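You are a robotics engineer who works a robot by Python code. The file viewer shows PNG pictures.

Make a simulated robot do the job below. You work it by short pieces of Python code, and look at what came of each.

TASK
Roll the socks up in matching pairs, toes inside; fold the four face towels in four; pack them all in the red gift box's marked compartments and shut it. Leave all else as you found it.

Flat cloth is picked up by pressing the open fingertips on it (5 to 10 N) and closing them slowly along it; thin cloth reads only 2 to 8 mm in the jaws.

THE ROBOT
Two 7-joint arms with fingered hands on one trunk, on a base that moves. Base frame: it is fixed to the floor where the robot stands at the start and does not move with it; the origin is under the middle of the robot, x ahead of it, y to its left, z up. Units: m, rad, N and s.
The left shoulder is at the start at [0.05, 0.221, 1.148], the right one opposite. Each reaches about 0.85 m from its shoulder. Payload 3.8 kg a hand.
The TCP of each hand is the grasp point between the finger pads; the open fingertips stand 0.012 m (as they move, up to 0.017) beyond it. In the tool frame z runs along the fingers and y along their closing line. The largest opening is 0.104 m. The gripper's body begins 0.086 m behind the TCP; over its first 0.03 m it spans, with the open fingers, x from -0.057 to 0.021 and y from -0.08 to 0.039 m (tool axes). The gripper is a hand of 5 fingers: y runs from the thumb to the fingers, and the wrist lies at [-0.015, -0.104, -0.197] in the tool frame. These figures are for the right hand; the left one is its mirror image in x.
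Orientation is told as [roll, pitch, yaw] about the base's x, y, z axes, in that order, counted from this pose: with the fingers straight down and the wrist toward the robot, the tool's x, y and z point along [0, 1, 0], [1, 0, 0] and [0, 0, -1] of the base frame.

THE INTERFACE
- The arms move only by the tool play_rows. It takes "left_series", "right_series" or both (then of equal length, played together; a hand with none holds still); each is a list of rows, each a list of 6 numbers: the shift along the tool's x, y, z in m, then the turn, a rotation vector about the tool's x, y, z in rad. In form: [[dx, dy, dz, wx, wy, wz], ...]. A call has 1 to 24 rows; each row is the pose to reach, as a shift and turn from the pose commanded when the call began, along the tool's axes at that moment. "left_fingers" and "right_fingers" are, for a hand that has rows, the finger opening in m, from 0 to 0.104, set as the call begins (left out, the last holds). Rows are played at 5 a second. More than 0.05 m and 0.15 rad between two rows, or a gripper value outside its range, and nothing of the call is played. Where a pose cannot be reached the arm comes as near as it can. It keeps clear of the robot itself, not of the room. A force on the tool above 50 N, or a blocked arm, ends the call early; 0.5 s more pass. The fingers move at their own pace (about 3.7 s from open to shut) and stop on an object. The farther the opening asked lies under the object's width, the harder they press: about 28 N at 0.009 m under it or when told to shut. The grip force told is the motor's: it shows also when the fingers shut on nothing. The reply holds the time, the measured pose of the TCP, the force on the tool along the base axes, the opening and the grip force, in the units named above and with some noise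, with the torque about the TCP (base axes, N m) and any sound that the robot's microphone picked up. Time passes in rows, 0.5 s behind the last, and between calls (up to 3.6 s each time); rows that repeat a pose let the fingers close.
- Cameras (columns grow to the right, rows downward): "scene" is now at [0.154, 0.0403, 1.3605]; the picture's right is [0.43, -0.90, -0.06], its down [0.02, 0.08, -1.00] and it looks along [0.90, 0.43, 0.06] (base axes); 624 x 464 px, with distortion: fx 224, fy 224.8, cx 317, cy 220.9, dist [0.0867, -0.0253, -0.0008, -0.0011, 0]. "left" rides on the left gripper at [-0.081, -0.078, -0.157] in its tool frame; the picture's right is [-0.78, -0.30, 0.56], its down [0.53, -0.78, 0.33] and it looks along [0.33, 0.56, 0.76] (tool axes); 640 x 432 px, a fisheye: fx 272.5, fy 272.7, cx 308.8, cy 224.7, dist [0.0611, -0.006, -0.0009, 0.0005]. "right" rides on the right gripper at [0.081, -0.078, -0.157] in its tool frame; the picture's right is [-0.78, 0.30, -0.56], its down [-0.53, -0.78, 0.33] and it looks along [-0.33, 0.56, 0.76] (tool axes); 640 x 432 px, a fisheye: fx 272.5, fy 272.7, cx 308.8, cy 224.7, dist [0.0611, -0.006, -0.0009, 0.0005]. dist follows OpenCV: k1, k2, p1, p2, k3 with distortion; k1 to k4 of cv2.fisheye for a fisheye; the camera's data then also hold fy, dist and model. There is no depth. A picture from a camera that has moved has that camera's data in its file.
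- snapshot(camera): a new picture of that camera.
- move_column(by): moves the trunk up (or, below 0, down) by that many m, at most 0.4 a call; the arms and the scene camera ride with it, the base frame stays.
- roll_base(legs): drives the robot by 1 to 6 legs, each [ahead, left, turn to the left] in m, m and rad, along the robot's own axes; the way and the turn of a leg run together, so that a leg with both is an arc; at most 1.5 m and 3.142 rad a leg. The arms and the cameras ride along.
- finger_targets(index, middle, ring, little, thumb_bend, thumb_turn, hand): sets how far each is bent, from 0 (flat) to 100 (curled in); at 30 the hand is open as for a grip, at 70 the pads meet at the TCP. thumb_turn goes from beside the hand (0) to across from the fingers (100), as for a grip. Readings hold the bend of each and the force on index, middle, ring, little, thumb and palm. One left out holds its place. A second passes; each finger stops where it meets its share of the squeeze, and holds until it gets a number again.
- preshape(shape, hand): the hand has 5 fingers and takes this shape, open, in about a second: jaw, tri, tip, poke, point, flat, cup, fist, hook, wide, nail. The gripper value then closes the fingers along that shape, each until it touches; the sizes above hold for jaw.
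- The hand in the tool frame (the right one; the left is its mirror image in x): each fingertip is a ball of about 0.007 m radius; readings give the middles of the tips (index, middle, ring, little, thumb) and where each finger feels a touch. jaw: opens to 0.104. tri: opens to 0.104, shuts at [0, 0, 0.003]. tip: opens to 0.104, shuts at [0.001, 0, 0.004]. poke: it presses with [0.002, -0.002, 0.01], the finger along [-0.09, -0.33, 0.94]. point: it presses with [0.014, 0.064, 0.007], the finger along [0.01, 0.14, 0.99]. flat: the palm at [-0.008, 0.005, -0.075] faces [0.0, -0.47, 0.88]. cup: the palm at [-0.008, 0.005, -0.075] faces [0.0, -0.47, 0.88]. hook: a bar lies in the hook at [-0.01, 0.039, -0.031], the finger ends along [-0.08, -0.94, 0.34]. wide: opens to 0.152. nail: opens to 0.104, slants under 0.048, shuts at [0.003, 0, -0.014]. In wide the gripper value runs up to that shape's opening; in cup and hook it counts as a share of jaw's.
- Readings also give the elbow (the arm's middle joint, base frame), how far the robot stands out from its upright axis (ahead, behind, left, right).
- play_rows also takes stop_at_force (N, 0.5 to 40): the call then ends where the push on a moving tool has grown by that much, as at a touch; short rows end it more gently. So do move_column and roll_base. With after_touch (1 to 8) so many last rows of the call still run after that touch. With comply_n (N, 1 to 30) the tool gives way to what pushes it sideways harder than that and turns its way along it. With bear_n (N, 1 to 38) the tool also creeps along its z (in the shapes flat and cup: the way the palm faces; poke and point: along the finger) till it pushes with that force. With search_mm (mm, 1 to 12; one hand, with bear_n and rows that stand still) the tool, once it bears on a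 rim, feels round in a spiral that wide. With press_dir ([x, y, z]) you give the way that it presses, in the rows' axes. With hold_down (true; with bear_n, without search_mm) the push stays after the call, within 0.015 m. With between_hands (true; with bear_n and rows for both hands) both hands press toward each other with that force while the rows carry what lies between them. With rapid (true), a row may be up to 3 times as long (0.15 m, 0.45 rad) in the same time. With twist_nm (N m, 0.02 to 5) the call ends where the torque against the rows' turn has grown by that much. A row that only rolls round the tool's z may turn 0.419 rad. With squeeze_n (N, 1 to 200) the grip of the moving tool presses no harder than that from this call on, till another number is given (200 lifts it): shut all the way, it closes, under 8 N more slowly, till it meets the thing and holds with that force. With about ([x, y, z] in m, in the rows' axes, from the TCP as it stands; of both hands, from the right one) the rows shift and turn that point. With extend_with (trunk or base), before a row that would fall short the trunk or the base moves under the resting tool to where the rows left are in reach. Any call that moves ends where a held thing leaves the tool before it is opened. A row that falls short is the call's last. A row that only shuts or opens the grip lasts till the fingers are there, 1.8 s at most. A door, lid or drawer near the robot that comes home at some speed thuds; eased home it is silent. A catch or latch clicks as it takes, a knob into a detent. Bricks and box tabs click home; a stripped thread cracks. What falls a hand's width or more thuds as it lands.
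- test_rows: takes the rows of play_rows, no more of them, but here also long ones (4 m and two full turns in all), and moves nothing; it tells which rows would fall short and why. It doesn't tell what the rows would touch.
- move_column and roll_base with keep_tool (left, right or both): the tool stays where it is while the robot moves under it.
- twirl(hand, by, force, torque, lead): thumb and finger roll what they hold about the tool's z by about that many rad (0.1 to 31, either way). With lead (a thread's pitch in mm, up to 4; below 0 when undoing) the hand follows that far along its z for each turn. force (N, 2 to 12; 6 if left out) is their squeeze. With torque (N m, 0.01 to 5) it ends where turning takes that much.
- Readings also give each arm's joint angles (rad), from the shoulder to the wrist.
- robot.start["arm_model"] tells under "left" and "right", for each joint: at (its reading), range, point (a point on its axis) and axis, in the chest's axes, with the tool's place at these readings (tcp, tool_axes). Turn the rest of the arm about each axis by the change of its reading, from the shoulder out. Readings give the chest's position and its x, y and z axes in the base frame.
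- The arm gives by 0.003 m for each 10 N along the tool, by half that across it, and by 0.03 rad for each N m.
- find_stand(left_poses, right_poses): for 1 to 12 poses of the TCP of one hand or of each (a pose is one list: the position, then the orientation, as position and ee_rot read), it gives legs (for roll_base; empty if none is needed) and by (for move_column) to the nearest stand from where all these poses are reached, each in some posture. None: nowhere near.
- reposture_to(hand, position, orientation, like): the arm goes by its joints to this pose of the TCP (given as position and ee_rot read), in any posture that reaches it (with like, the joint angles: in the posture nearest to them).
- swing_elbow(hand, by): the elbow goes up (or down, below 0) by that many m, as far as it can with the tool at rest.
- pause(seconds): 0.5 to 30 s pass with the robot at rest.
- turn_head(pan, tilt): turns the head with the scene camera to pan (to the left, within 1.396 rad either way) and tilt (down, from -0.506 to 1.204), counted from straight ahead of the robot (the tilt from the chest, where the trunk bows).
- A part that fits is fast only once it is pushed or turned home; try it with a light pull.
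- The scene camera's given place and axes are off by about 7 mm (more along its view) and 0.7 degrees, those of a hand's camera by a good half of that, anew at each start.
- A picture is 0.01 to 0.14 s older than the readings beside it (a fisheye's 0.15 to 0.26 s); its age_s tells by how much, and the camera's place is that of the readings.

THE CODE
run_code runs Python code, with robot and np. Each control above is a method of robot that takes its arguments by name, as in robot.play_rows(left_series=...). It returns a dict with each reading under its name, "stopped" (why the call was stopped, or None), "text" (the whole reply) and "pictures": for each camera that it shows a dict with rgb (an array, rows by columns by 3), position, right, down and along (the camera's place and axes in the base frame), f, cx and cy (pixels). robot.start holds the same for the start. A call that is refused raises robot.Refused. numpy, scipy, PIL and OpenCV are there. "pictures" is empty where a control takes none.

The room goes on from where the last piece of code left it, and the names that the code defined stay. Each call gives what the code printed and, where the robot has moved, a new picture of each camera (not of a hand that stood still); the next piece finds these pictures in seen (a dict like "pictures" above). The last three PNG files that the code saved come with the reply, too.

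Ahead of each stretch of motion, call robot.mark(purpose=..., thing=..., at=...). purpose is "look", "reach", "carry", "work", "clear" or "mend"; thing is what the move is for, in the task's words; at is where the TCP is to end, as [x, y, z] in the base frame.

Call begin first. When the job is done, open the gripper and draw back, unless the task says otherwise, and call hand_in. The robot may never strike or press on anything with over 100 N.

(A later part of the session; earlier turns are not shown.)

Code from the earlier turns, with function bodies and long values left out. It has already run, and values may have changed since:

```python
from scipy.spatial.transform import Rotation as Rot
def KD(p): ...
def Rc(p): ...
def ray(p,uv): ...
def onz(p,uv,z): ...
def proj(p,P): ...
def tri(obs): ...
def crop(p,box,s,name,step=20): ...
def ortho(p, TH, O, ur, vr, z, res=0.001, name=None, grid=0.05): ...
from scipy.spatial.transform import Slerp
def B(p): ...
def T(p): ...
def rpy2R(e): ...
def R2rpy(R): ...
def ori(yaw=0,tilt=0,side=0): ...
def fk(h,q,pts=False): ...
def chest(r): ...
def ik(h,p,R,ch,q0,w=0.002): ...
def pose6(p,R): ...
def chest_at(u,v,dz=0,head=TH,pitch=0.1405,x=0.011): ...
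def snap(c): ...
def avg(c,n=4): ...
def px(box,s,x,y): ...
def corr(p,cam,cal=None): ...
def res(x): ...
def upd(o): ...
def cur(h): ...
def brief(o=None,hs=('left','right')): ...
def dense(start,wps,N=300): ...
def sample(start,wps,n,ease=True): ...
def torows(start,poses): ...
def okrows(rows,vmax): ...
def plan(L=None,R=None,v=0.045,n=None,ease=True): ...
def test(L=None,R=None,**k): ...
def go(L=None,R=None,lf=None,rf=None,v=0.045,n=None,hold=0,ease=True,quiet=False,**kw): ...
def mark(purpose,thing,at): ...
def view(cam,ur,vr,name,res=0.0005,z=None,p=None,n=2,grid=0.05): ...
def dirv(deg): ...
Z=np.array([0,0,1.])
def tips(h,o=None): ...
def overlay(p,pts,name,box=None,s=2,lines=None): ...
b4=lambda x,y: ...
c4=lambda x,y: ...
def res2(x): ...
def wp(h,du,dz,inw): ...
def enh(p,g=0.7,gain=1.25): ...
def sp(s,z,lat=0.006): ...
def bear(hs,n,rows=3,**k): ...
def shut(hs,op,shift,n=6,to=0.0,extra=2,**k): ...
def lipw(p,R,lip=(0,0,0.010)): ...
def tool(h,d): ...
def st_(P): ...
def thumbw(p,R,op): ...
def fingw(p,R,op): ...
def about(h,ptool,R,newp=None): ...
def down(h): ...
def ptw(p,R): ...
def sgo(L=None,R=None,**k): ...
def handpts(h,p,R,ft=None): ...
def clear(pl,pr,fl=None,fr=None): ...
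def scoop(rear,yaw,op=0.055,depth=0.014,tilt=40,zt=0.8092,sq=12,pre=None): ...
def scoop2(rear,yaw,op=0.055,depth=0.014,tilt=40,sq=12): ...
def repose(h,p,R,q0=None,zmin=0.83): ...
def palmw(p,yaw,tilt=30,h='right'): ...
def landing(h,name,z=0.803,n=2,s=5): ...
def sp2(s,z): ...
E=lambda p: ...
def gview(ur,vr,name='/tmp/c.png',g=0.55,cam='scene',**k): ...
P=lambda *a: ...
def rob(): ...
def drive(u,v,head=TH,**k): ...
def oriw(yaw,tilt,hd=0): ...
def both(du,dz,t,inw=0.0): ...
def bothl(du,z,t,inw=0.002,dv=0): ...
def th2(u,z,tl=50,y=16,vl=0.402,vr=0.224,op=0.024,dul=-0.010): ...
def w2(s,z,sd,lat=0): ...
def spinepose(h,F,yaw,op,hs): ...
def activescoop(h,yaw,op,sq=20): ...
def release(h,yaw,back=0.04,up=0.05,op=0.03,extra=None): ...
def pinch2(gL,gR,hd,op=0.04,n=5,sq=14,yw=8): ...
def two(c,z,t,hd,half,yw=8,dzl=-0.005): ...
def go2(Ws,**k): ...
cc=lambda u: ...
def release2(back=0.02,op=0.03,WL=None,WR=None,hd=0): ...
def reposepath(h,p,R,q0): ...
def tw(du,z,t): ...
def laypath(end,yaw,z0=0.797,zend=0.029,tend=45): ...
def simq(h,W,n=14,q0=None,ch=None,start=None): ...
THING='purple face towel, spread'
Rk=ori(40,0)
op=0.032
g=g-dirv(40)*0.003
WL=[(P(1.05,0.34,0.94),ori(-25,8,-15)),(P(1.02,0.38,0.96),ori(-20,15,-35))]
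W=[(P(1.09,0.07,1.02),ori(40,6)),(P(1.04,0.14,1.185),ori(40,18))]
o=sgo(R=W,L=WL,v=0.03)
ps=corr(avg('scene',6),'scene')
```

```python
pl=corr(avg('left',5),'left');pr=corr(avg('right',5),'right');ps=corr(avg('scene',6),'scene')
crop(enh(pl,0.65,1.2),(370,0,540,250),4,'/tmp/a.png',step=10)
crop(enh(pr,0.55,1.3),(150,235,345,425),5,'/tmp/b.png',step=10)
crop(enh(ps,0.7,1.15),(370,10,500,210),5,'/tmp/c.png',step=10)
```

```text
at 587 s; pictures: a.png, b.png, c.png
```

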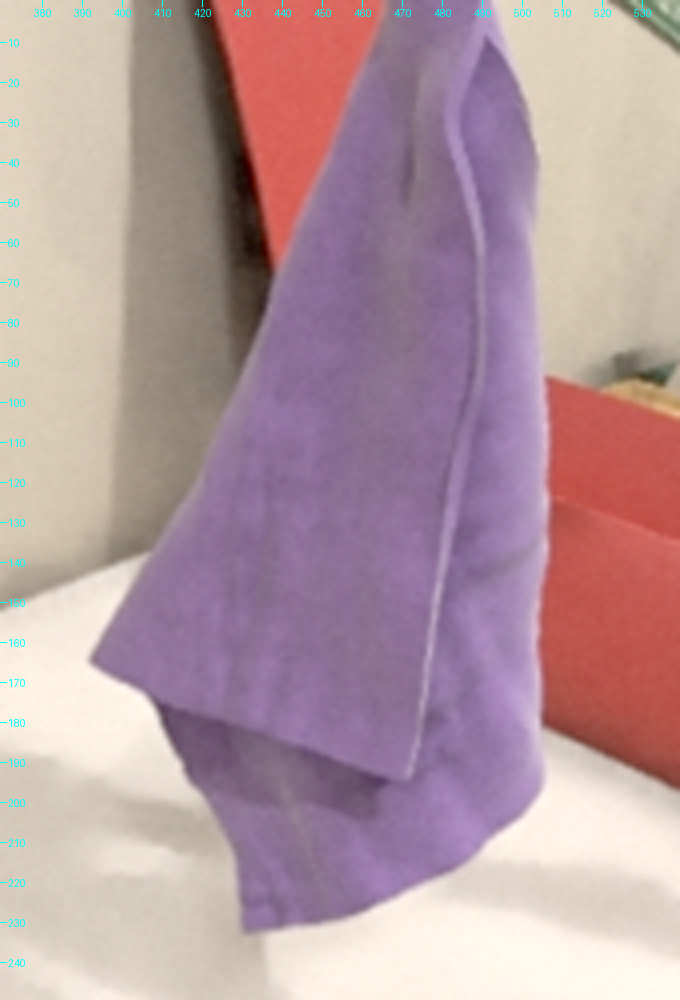

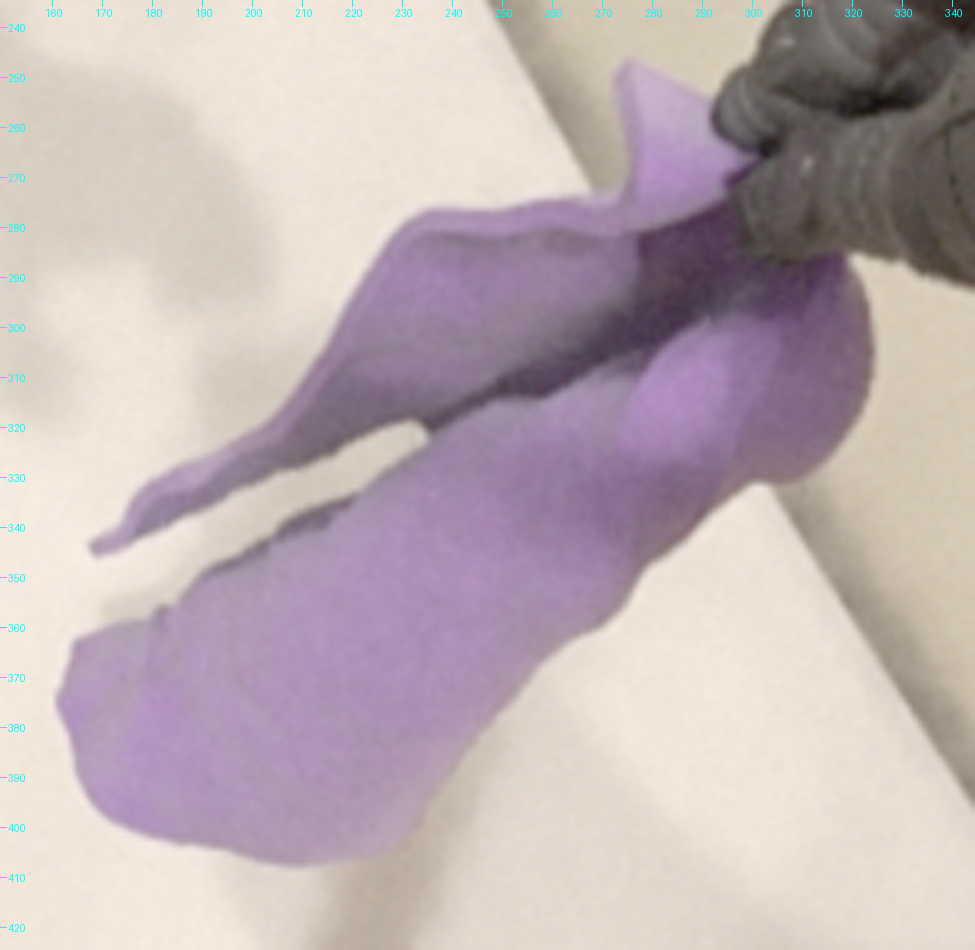

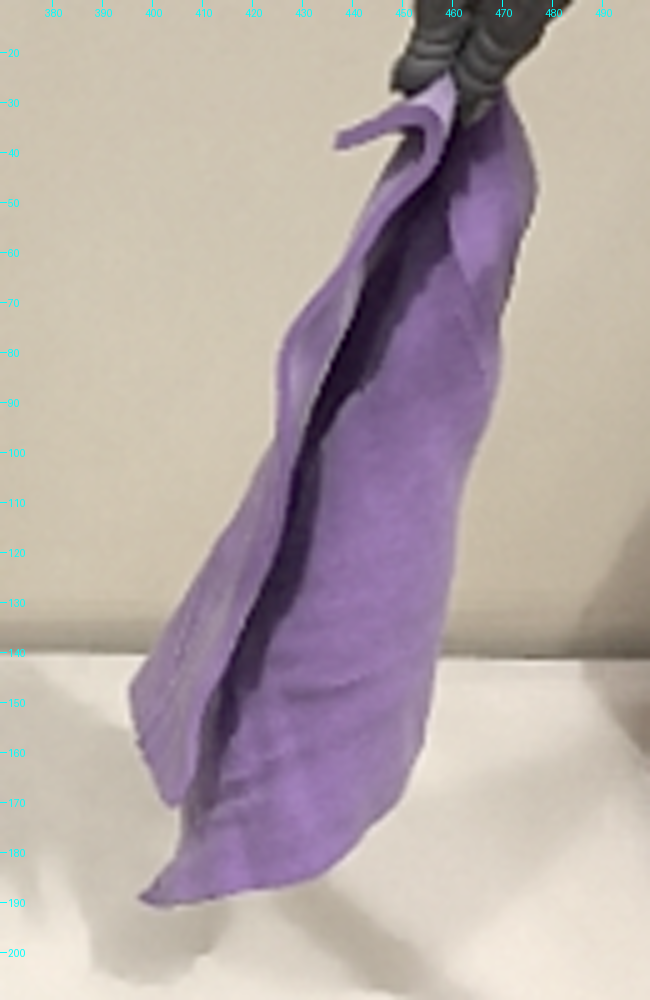

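```python
for nm,a,b,c in [('corner',(472,194),(167.5,344),(404,171)),('flapfar',(392,165),(233,319),(395.5,148)),('bottom',(430.5,232),(164,363),(397,189)),('edge up',(481,135),(203,320),(421,128)),('edge bulge',(483,28),(232,278),(426,80))]:
    X,e=tri([(pl,a),(pr,b),(ps,c)]);print(nm,T(X).round(4),e,T(tri([(pl,a),(ps,c)])[0]).round(4))
X,e=tri([(pl,(505,195)),(ps,(432,186))]);print('near fold bottom',T(X).round(3),e)
X,e=tri([(pl,(505,140)),(ps,(448,150))]);print('near fold',T(X).round(3),e)
```

```text
corner [1.0034 0.1603 0.9375] [0.0019, 0.0021, 0.0011] [1.0024 0.1597 0.9372]
flapfar [1.1265 0.1563 0.918 ] [0.0022, 0.0016, 0.0034] [1.1229 0.1586 0.9197]
bottom [1.0318 0.1501 0.8482] [0.0131, 0.0171, 0.0067] [1.0494 0.144  0.839 ]
edge up [1.0203 0.1558 1.0179] [0.0163, 0.0092, 0.011] [1.0169 0.1524 1.0156]
edge bulge [1.023  0.1708 1.1109] [0.0022, 0.0031, 0.0015] [1.0203 0.1719 1.1103]
near fold bottom [0.976 0.099 0.921] [0.0005, 0.0005]
near fold [1.002 0.091 0.99 ] [0.003, 0.003]
at 587 s; pictures: none, as the robot has not moved
```

```python
WR=[(P(1.05,0.20,1.185),ori(-2,18))]
Rg=ori(46,0,-68);Cp=P(1.036,0.238,0.937)
zg=T(Rg[:,2]);print(zg,T(Rg[:,1]))
WL=[(Cp+Z*0.02-zg*0.075,Rg)]
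test(L=WL,R=WR);print(simq('left',WL+[(Cp+Z*0.02+zg*0.02,Rg)])[[6,13]].round(2),simq('right',WR)[-1].round(2))
print([clear(a,b)[0] for a,b in zip(sample(cur('left'),WL,6),sample(cur('right'),WR,6))])
```

```text
[ 0.667  -0.6441 -0.3746] [0.6947 0.7193 0.    ]
11 rows: every row is in reach
left fingertips at the last pose, as now bent (base frame): [[0.673, 0.803, 0.989], [0.667, 0.804, 0.973], [0.657, 0.807, 0.959], [0.641, 0.812, 0.95], [0.662, 0.759, 0.984]]
right fingertips at the last pose, as now bent (base frame): [[0.765, 0.755, 1.182], [0.776, 0.737, 1.182], [0.779, 0.722, 1.185], [0.785, 0.709, 1.197], [0.761, 0.741, 1.179]]
[[ 0.52  0.6  -0.58  2.15  0.22 -0.9   1.62  0.  ]
 [ 0.57 -0.01 -0.74  1.69 -0.54 -1.04  2.13  0.  ]] [ 1.99  0.64 -1.38  1.67  1.   -1.42  1.04  0.  ]
[np.float64(0.265), np.float64(0.25), np.float64(0.216), np.float64(0.177), np.float64(0.16), np.float64(0.158)]
at 587 s; pictures: scene
```

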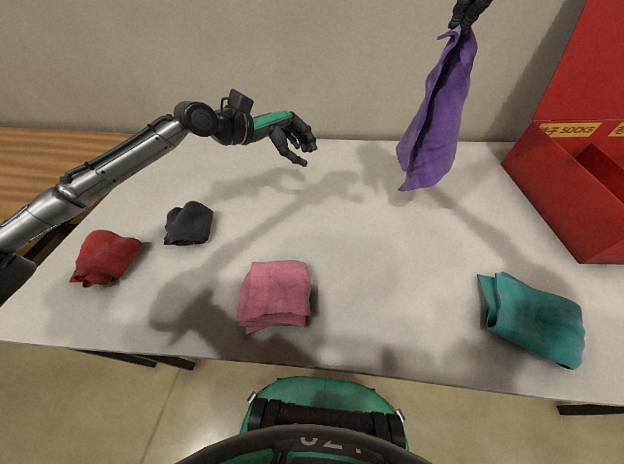

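```python
Rg=ori(44,0,-58);zg=T(Rg[:,2])
WL=[(Cp+Z*0.02-zg*0.07,Rg)]
mark('reach',THING,Cp+Z*0.02)
o=sgo(L=WL,R=WR,lf=0.04,v=0.03);print(T(o['left_elbow']))
robot.pause(seconds=0.8) if False else None
```

```text
t 589.5 stopped: None
  left [0.994  0.2806 0.9936] yaw 44 z [ 0.59 -0.61 -0.53] F [-0.2  0.  -0.2] open 0.0394 grip 0.1 ff [0.1, 0.0, 0.0, 0.0, 0.0, 0.0] q [ 0.72  0.29 -0.83  2.05 -0.18 -1.43  2.04]
  right [1.0498 0.1998 1.1851] yaw -2 z [ 0.31 -0.01 -0.95] F [ 0.3 -0.2  0.2] open 0.0 grip 24.6 ff [0.0, 0.0, 0.0, 0.0, 0.1, 0.0] q [ 2.    0.64 -1.39  1.67  1.01 -1.42  1.04]
   > left joints allow a turn about the tool's z of: [6.283, -1.222]
   > right joints allow a turn about the tool's z of: [1.92, -2.094]
[0.6592 0.5877 0.9228]
at 590 s; pictures: scene, right, left
```

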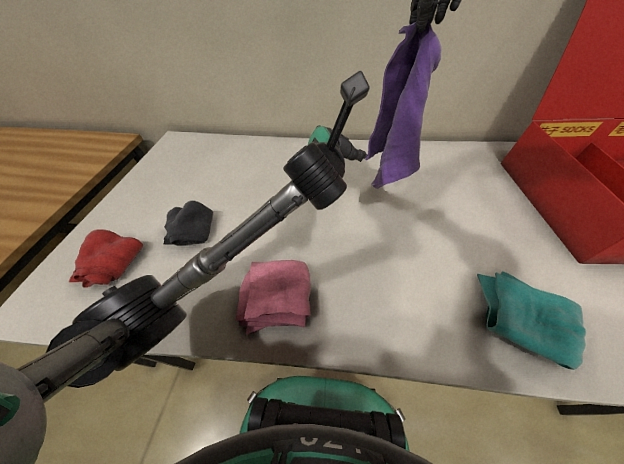

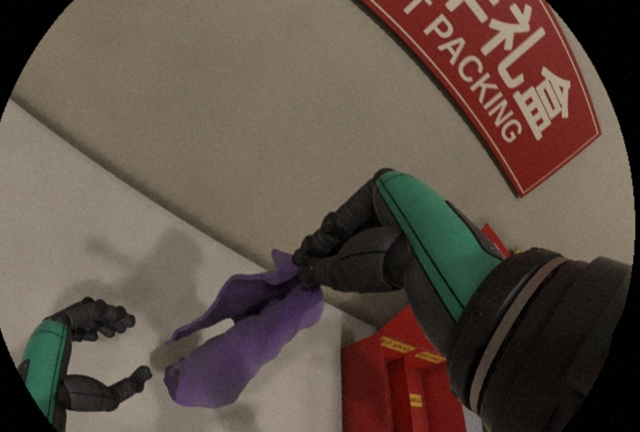

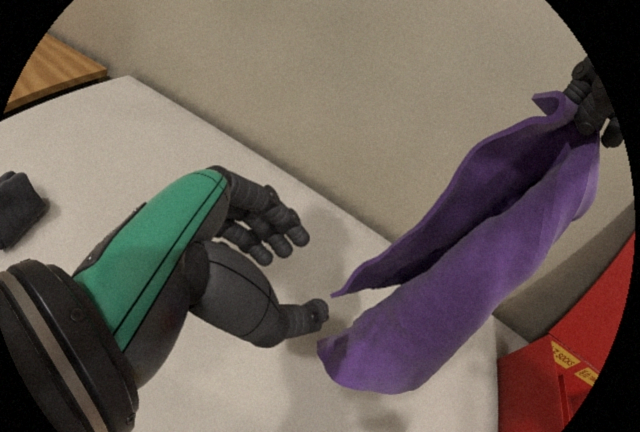

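```python
pl=corr(avg('left',5),'left');pr=corr(avg('right',5),'right');ps=corr(avg('scene',6),'scene')
crop(enh(pl,0.65,1.2),(230,80,480,380),3,'/tmp/a.png',step=10)
crop(enh(pr,0.55,1.3),(100,205,345,425),4,'/tmp/b.png',step=10)
crop(enh(ps,0.7,1.15),(320,10,470,210),5,'/tmp/c.png',step=10)
```

```text
at 592 s; pictures: a.png, b.png, c.png
```

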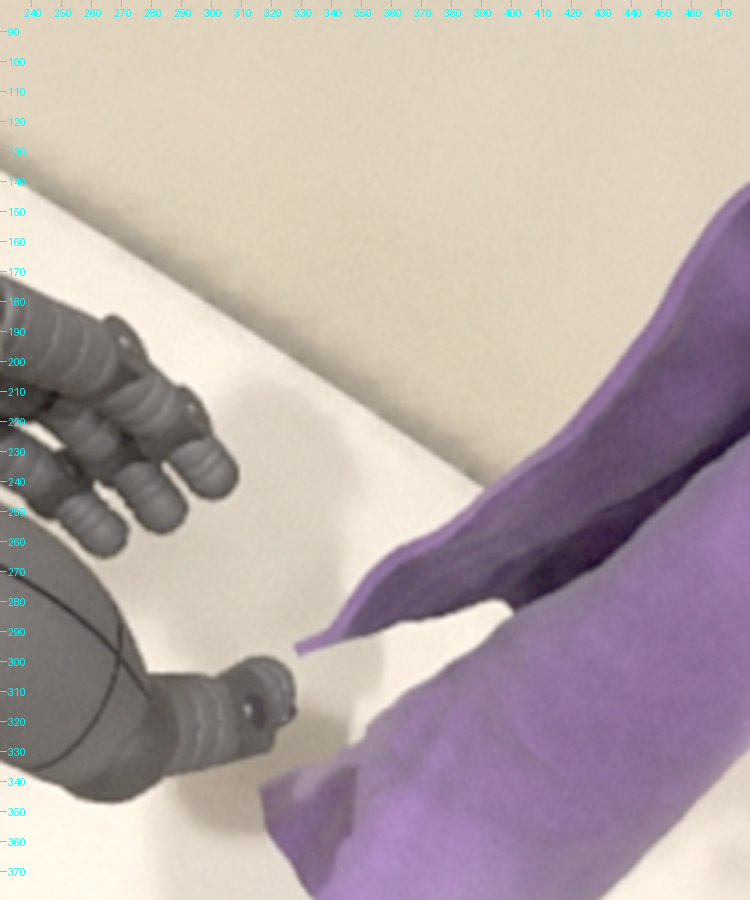

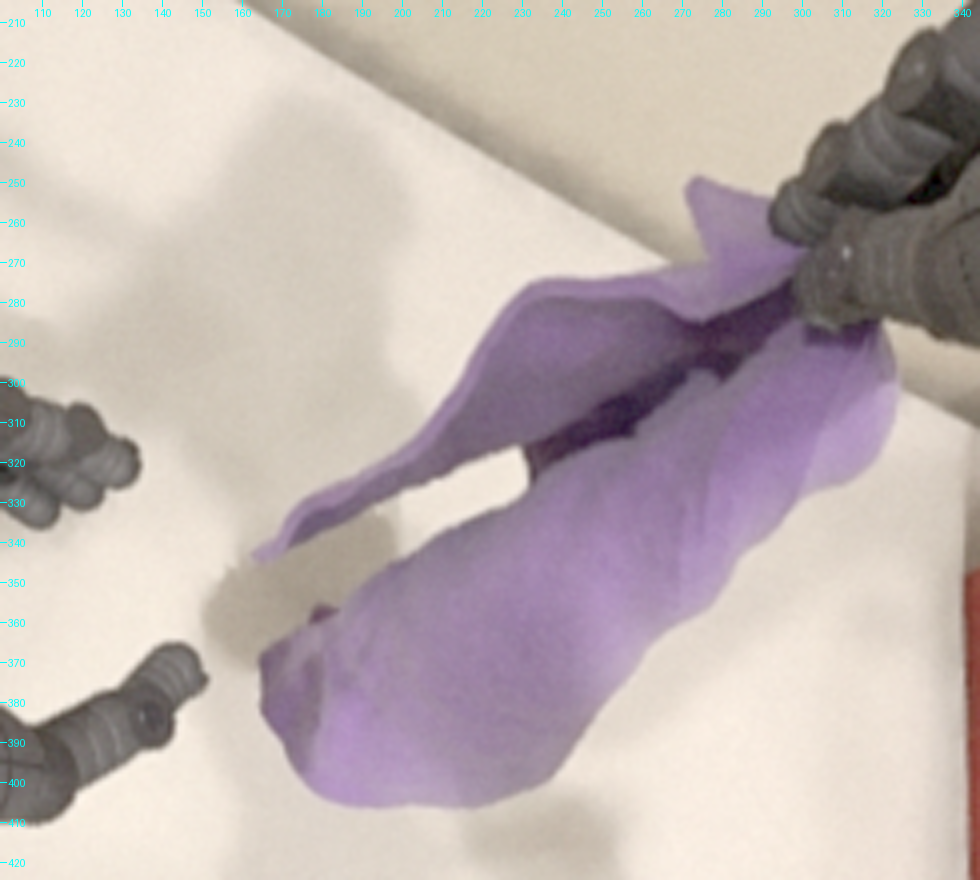

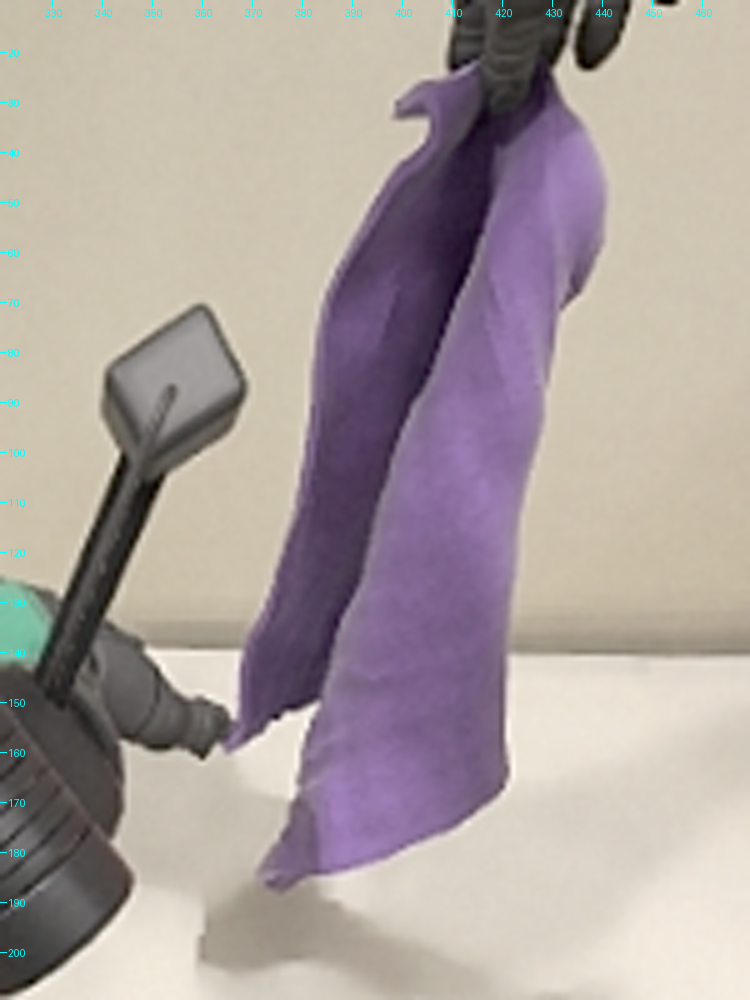

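```python
X,e=tri([(pl,(328.5,296)),(pr,(162.5,343)),(ps,(364,159.5))]);C=T(X);print(C,e)
X2,e=tri([(pl,(396,280)),(pr,(229,316))]);print(T(X2),e)
X3,e=tri([(pl,(360,267)),(pr,(176,330)),(ps,(368.5,140))]);print(T(X3),e)
fd=T(X2)-C;fd[2]=0;fd/=np.linalg.norm(fd);print(np.degrees(np.arctan2(fd[1],fd[0])))
G=C+fd*0.024+Z*0.021
Rg=ori(42,0,-58);zg=T(Rg[:,2])
print(G)
o=sgo(L=[(G-zg*0.035,Rg),(G,Rg)],lf=0.032,v=0.016)
pl=corr(avg('left',3),'left');pr=corr(avg('right',3),'right')
crop(enh(pl,0.65,1.2),(230,130,480,380),4,'/tmp/a.png',step=10)
crop(enh(pr,0.55,1.3),(100,205,345,425),4,'/tmp/b.png',step=10)
```

```text
[1.0332 0.2455 0.9399] [0.0038, 0.003, 0.0027]
[1.1394 0.1577 0.8992] [0.0059, 0.0059]
[1.0418 0.2415 0.9848] [0.0029, 0.0024, 0.003]
-39.585326150482636
[1.0517 0.2302 0.9609]
t 594.5 stopped: None
  left [1.0521 0.2304 0.9604] yaw 42 z [ 0.57 -0.63 -0.53] F [-0.5 -0.2  0. ] open 0.03 grip 0.0 ff [0.0, 0.1, 0.0, 0.0, 0.0, 0.0] q [ 0.86  0.17 -0.93  1.71 -0.18 -1.26  2.13]
   > left joints allow a turn about the tool's z of: [6.283, -1.92]
at 594 s; pictures: scene, left, a.png, b.png
```

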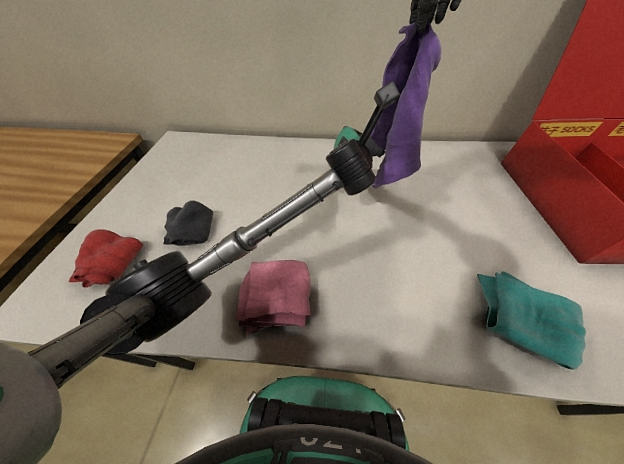

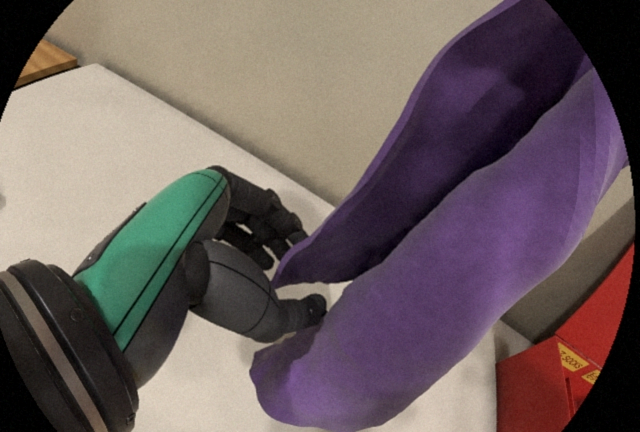

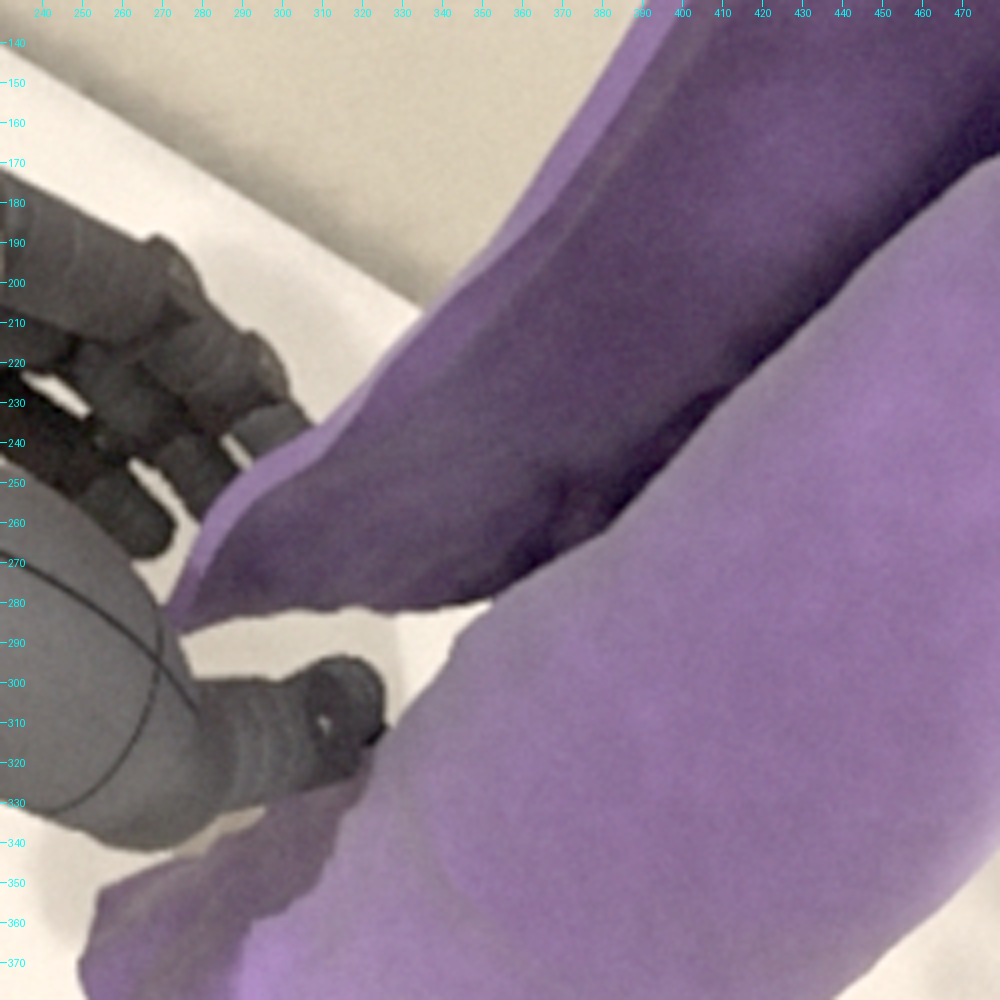

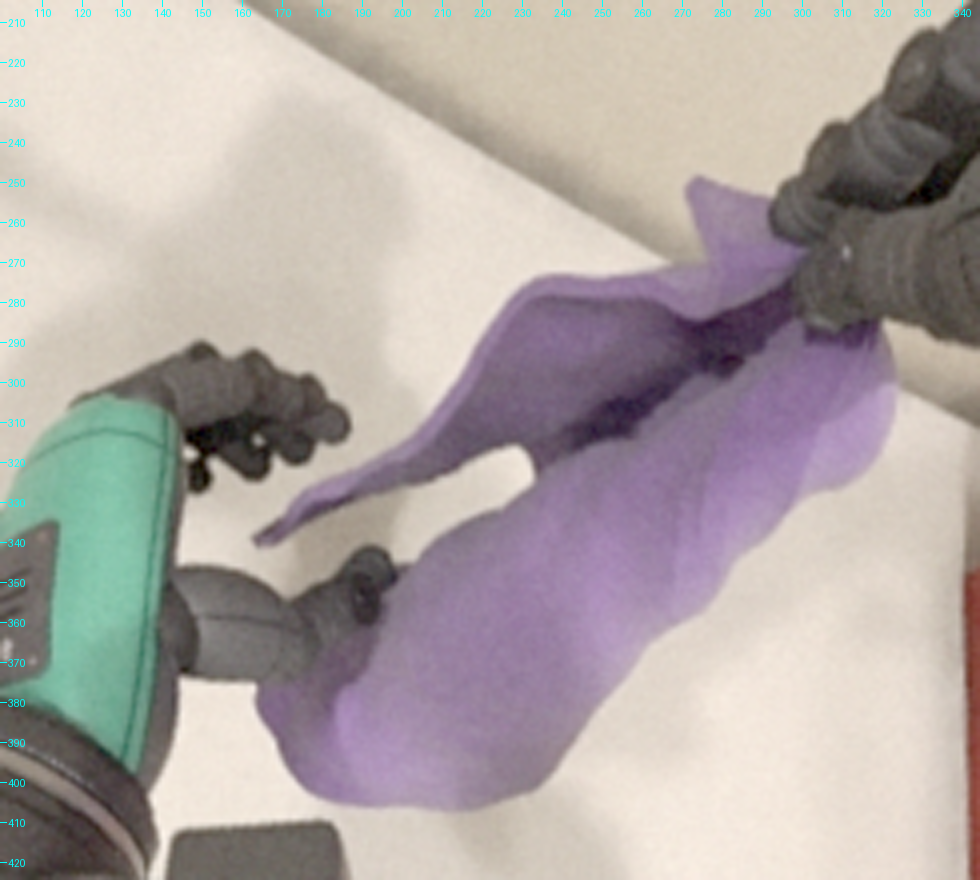

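```python
mark('work',THING,P(1.15,0.41,1.11))
o=shut(('left',),0.03,0.0,n=0,extra=1,squeeze_n=24);brief(o,['left'])
pL,RL=cur('left');pR,RR=cur('right')
eR=(P(1.15,0.185,1.115),ori(35,15));eL=(P(1.15,0.407,1.11),ori(-8,15,-18))
N=6;WL=[];WR=[]
sR=Slerp([0,1],Rot.from_matrix([RR,eR[1]]));sL=Slerp([0,1],Rot.from_matrix([RL,eL[1]]))
d0=pL-pR;d1=eL[0]-eR[0]
for t in np.linspace(0,1,N+1)[1:]:
    r=pR+(eR[0]-pR)*t;d=d0*(1-t)+d1*t;d=d/np.linalg.norm(d)*(np.linalg.norm(d0)*(1-t)+np.linalg.norm(d1)*t-0.012*np.sin(np.pi*t))
    WR.append((r,sR(t).as_matrix()));WL.append((r+d,sL(t).as_matrix()))
print([clear(a,b)[0] for a,b in zip(WL,WR)])
test(L=WL,R=WR,v=0.03)
print([round(np.linalg.norm(a[0]-b[0]),3) for a,b in zip(sample(cur('left'),WL,12),sample(cur('right'),WR,12))])
```

```text
t 597.6 stopped: None
  left [1.052  0.2303 0.9606] yaw 42 z [ 0.57 -0.63 -0.53] F [-0.4 -0.1 -0.2] open 0.0 grip 23.9 ff [0.0, 0.1, 0.0, 0.1, 0.0, 0.0] q [ 0.86  0.17 -0.93  1.71 -0.18 -1.26  2.13]
   > left joints allow a turn about the tool's z of: [6.283, -1.92]
[np.float64(0.096), np.float64(0.115), np.float64(0.112), np.float64(0.123), np.float64(0.141), np.float64(0.162)]
13 rows: every row is in reach
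left fingertips at the last pose, as now bent (base frame): [[0.744, 0.969, 1.11], [0.736, 0.985, 1.105], [0.726, 0.999, 1.103], [0.718, 1.015, 1.11], [0.729, 0.969, 1.105]]
right fingertips at the last pose, as now bent (base frame): [[0.851, 0.796, 1.112], [0.871, 0.789, 1.111], [0.882, 0.779, 1.115], [0.896, 0.772, 1.127], [0.857, 0.784, 1.11]]
[np.float64(0.226), np.float64(0.222), np.float64(0.219), np.float64(0.215), np.float64(0.213), np.float64(0.212), np.float64(0.212), np.float64(0.214), np.float64(0.216), np.float64(0.219), np.float64(0.221), np.float64(0.222)]
at 598 s; pictures: scene, left
```

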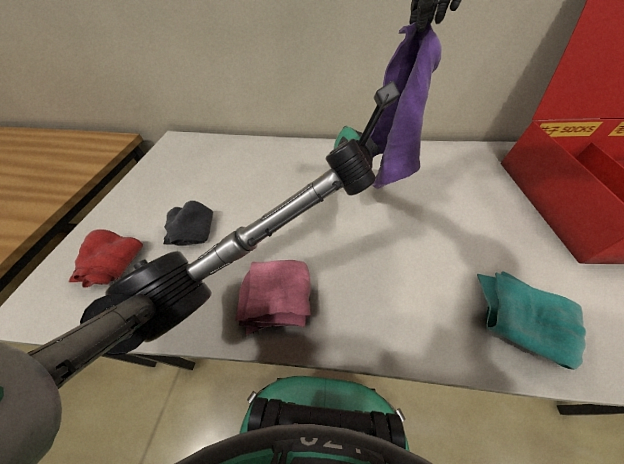

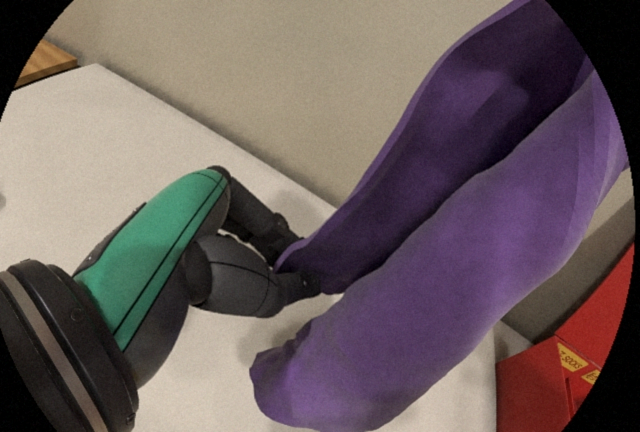

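```python
WL=[(r[0]+(l[0]-r[0])*(1-0.035*(i+1)/N),l[1]) for i,(l,r) in enumerate(zip(WL,WR))]
o=sgo(L=WL,R=WR,v=0.025)
```

```text
t 601.3 stopped: None
  left [1.1505 0.3971 1.1103] yaw -9 z [ 0.2  -0.34 -0.92] F [-0.4 -2.5 -0.7] open 0.0 grip 24.3 ff [0.1, 0.1, 0.0, 0.0, 0.0, 0.0] q [ 1.52  0.46 -0.89  1.21  1.04 -1.11  0.51]
  right [1.1501 0.1859 1.1152] yaw 35 z [ 0.22  0.15 -0.96] F [-0.1  2.1  0.9] open 0.0 grip 24.1 ff [0.0, 0.0, 0.1, 0.0, 0.1, 0.1] q [ 1.76  0.53 -1.24  1.06  1.52 -0.99 -0.11]
   > left joints allow a turn about the tool's z of: [1.047, -1.396]
   > right joints allow a turn about the tool's z of: [1.745, -0.524]
at 601 s; pictures: scene, right, left
```

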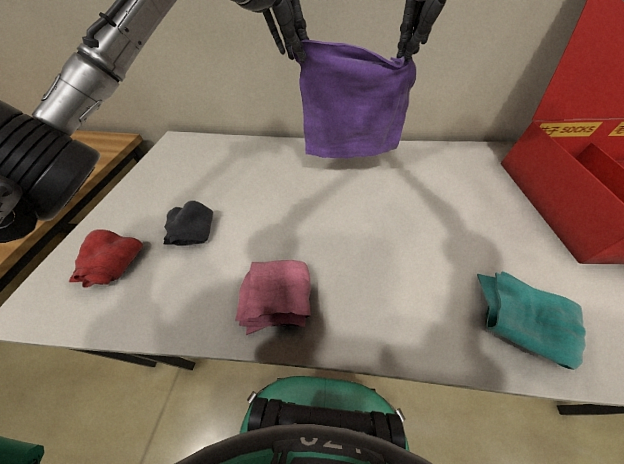

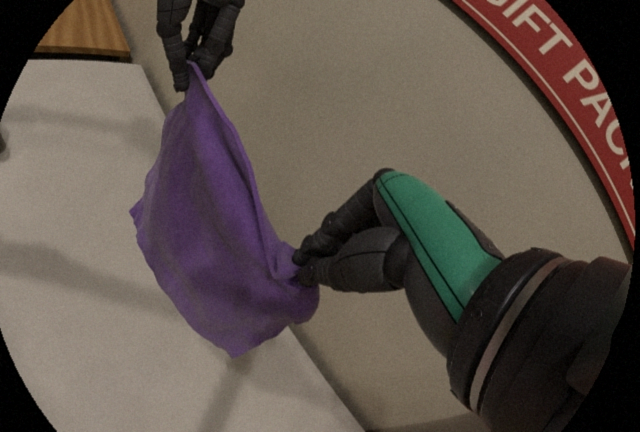

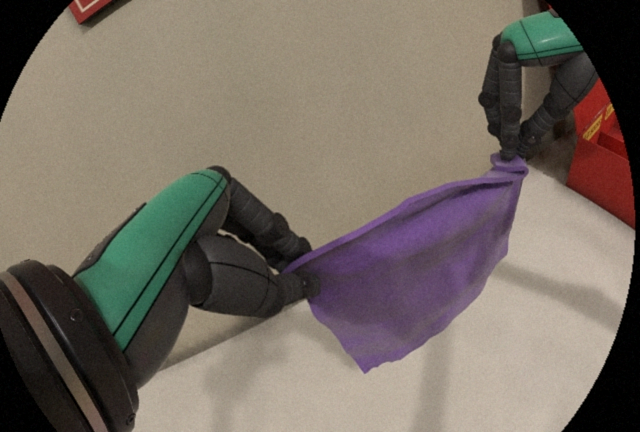

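```python
pl=corr(avg('left',3),'left');pr=corr(avg('right',3),'right');ps=corr(avg('scene',6),'scene')
crop(enh(pl,0.65,1.2),(230,30,640,432),2,'/tmp/a.png',step=20)
crop(enh(pr,0.55,1.3),(0,60,400,432),2,'/tmp/b.png',step=20)
crop(enh(ps,0.7,1.15),(260,10,440,210),5,'/tmp/c.png',step=10)
```

```text
at 604 s; pictures: a.png, b.png, c.png
```

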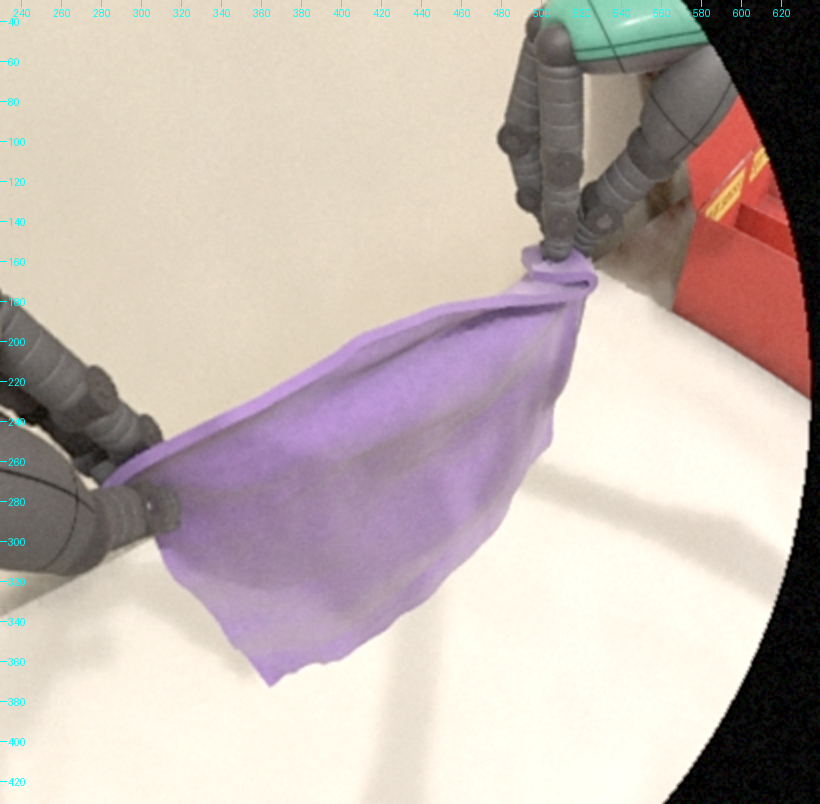

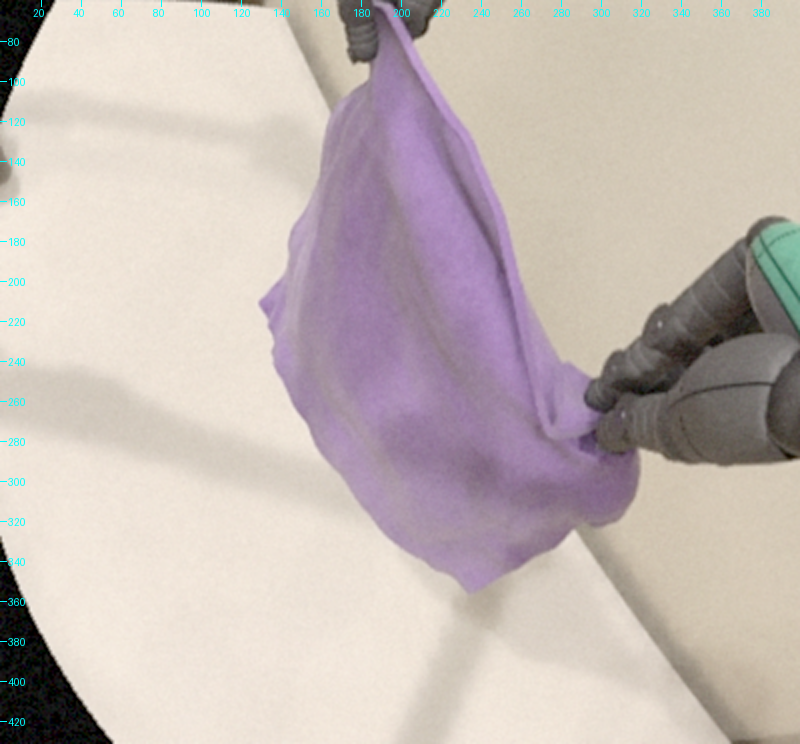

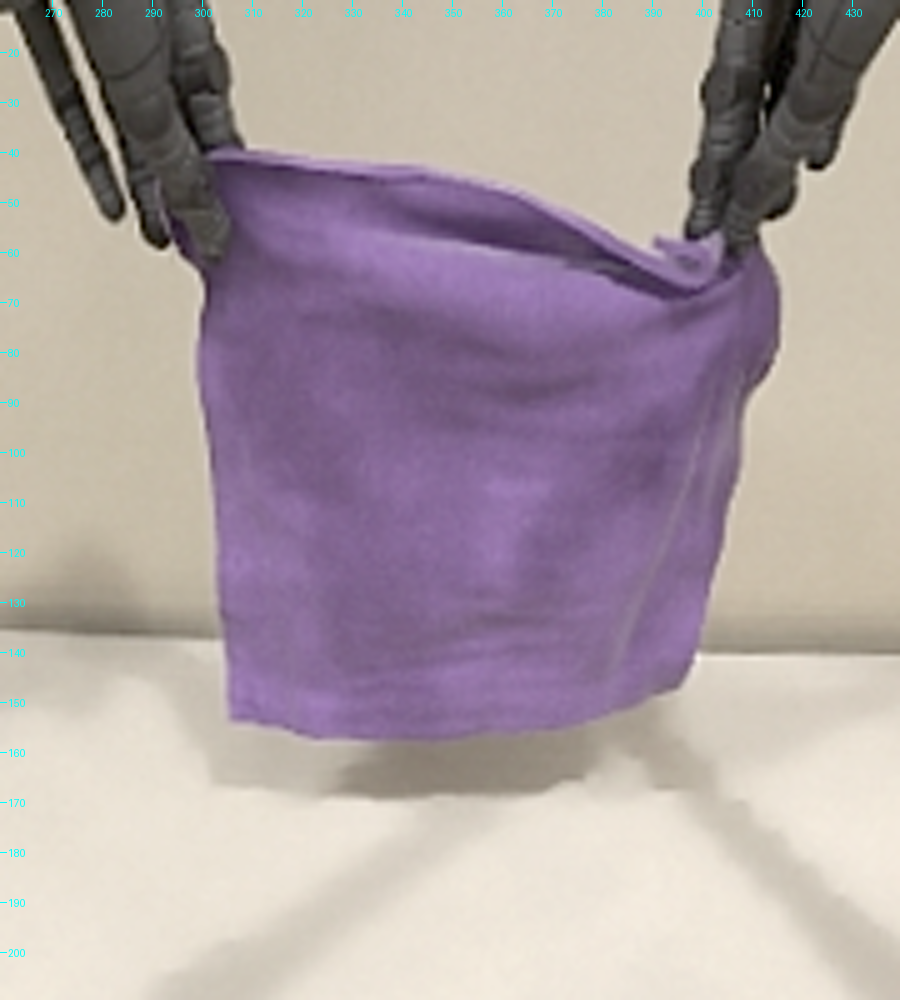

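```python
def Rv(a): return Rot.from_rotvec(-np.radians(a)*np.array(B(dirv(90)))).as_matrix()
RL0=cur('left')[1]
def pw(u,z,f):
    return (lipw(P(u,0.393,z-0.005),Rv(27*f)@RL0),lipw(P(u,0.194,z),ori(35+10*f,15+20*f)))
Ws=[pw(1.20,1.10,0.1),pw(1.215,1.075,0.2),pw(1.175,1.035,0.35),pw(1.11,0.975,0.55),pw(1.03,0.895,0.8),pw(0.955,0.819,1)]
print([clear(*w)[0] for w in Ws])
A,r_=handpts('left',*Ws[-1][0]);print((A[:,2]-r_).min(),(A[:,2]-r_).reshape(-1,6).min(1).round(3));A,r_=handpts('right',*Ws[-1][1]);print((A[:,2]-r_).reshape(-1,6).min(1).round(3))
test(L=[w[0] for w in Ws],R=[w[1] for w in Ws],v=0.025)
print(simq('left',[w[0] for w in Ws])[[3,9,13]].round(2));print(simq('right',[w[1] for w in Ws])[[3,9,13]].round(2))
```

```text
[np.float64(0.149), np.float64(0.154), np.float64(0.162), np.float64(0.167), np.float64(0.168), np.float64(0.169)]
0.8017730256755944 [0.847 0.876 0.86  0.813 0.874 0.857 0.809 0.872 0.856 0.807 0.87  0.861 0.814 0.818 0.802 0.876 0.884]
[0.874 0.898 0.864 0.815 0.898 0.865 0.816 0.898 0.866 0.817 0.898 0.874 0.828 0.833 0.809 0.89  0.905]
22 rows: every row is in reach
left fingertips at the last pose, as now bent (base frame): [[0.582, 0.849, 0.824], [0.575, 0.866, 0.82], [0.566, 0.881, 0.818], [0.555, 0.895, 0.825], [0.569, 0.851, 0.813]]
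right fingertips at the last pose, as now bent (base frame): [[0.681, 0.687, 0.827], [0.702, 0.684, 0.827], [0.715, 0.675, 0.828], [0.728, 0.667, 0.839], [0.689, 0.678, 0.822]]
[[ 1.35  0.49 -0.91  1.25  0.89 -0.83  0.51  0.  ]
 [ 0.67  0.76 -0.77  1.93  0.16 -0.63  0.99  0.  ]
 [ 0.08  0.64 -0.54  2.03 -0.44 -0.39  1.14  0.  ]]
[[ 1.59  0.5  -1.18  0.99  1.58 -0.8  -0.33  0.  ]
 [ 1.19  0.98 -1.24  1.74  1.33 -0.33 -0.07  0.  ]
 [ 0.76  1.1  -1.14  1.91  1.05 -0.04 -0.01  0.  ]]
at 604 s; pictures: scene
```

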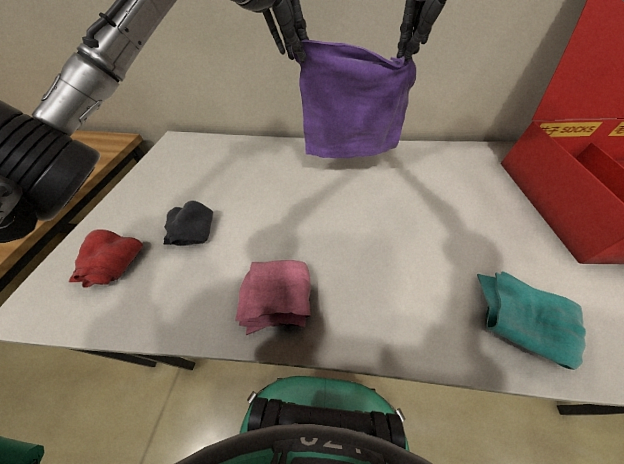

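```python
def pw(u,z,f):
    return (lipw(P(u,0.393,z-0.005),Rv(19*f)@RL0),lipw(P(u,0.194,z),ori(35+5*f,15+7*f)))
Ws=[pw(1.20,1.10,0.1),pw(1.215,1.075,0.2),pw(1.175,1.035,0.35),pw(1.11,0.975,0.55),pw(1.03,0.895,0.8),pw(0.955,0.819,1)]
print(simq('right',[w[1] for w in Ws])[[13]].round(2))
mark('carry',THING,Ws[-1][1][0])
o=go2(Ws,v=0.022)
pl=corr(avg('left',3),'left');pr=corr(avg('right',3),'right')
crop(enh(pl,0.65,1.2),(230,30,640,432),2,'/tmp/a.png',step=20)
crop(enh(pr,0.55,1.3),(0,60,400,432),2,'/tmp/b.png',step=20)
gview((0.88,1.3),(0.05,0.55),name='/tmp/c.png',g=0.8)
```

```text
[[ 0.96  1.07 -1.25  1.97  0.7  -0.39  0.49  0.  ]]
t 610.0 stopped: None
  left [0.9505 0.3958 0.8228] yaw -10 z [ 0.49 -0.34 -0.81] F [-0.1 -0.7 -0.2] open 0.0 grip 24.0 ff [0.0, 0.0, 0.0, 0.0, 0.1, 0.0] q [ 0.32  0.82 -0.75  2.06 -0.25 -0.57  1.25]
  right [0.9503 0.1897 0.8296] yaw 40 z [ 0.27  0.24 -0.93] F [-0.1  0.4  1.6] open 0.0 grip 23.5 ff [0.0, 0.1, 0.0, 0.0, 0.1, 0.0] q [ 1.02  1.09 -1.32  1.98  0.71 -0.38  0.51]
   > left joints allow a turn about the tool's z of: [5.411, -1.92]
   > right joints allow a turn about the tool's z of: [2.094, 0.0]
at 610 s; pictures: scene, right, left, a.png, b.png, c.png
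```

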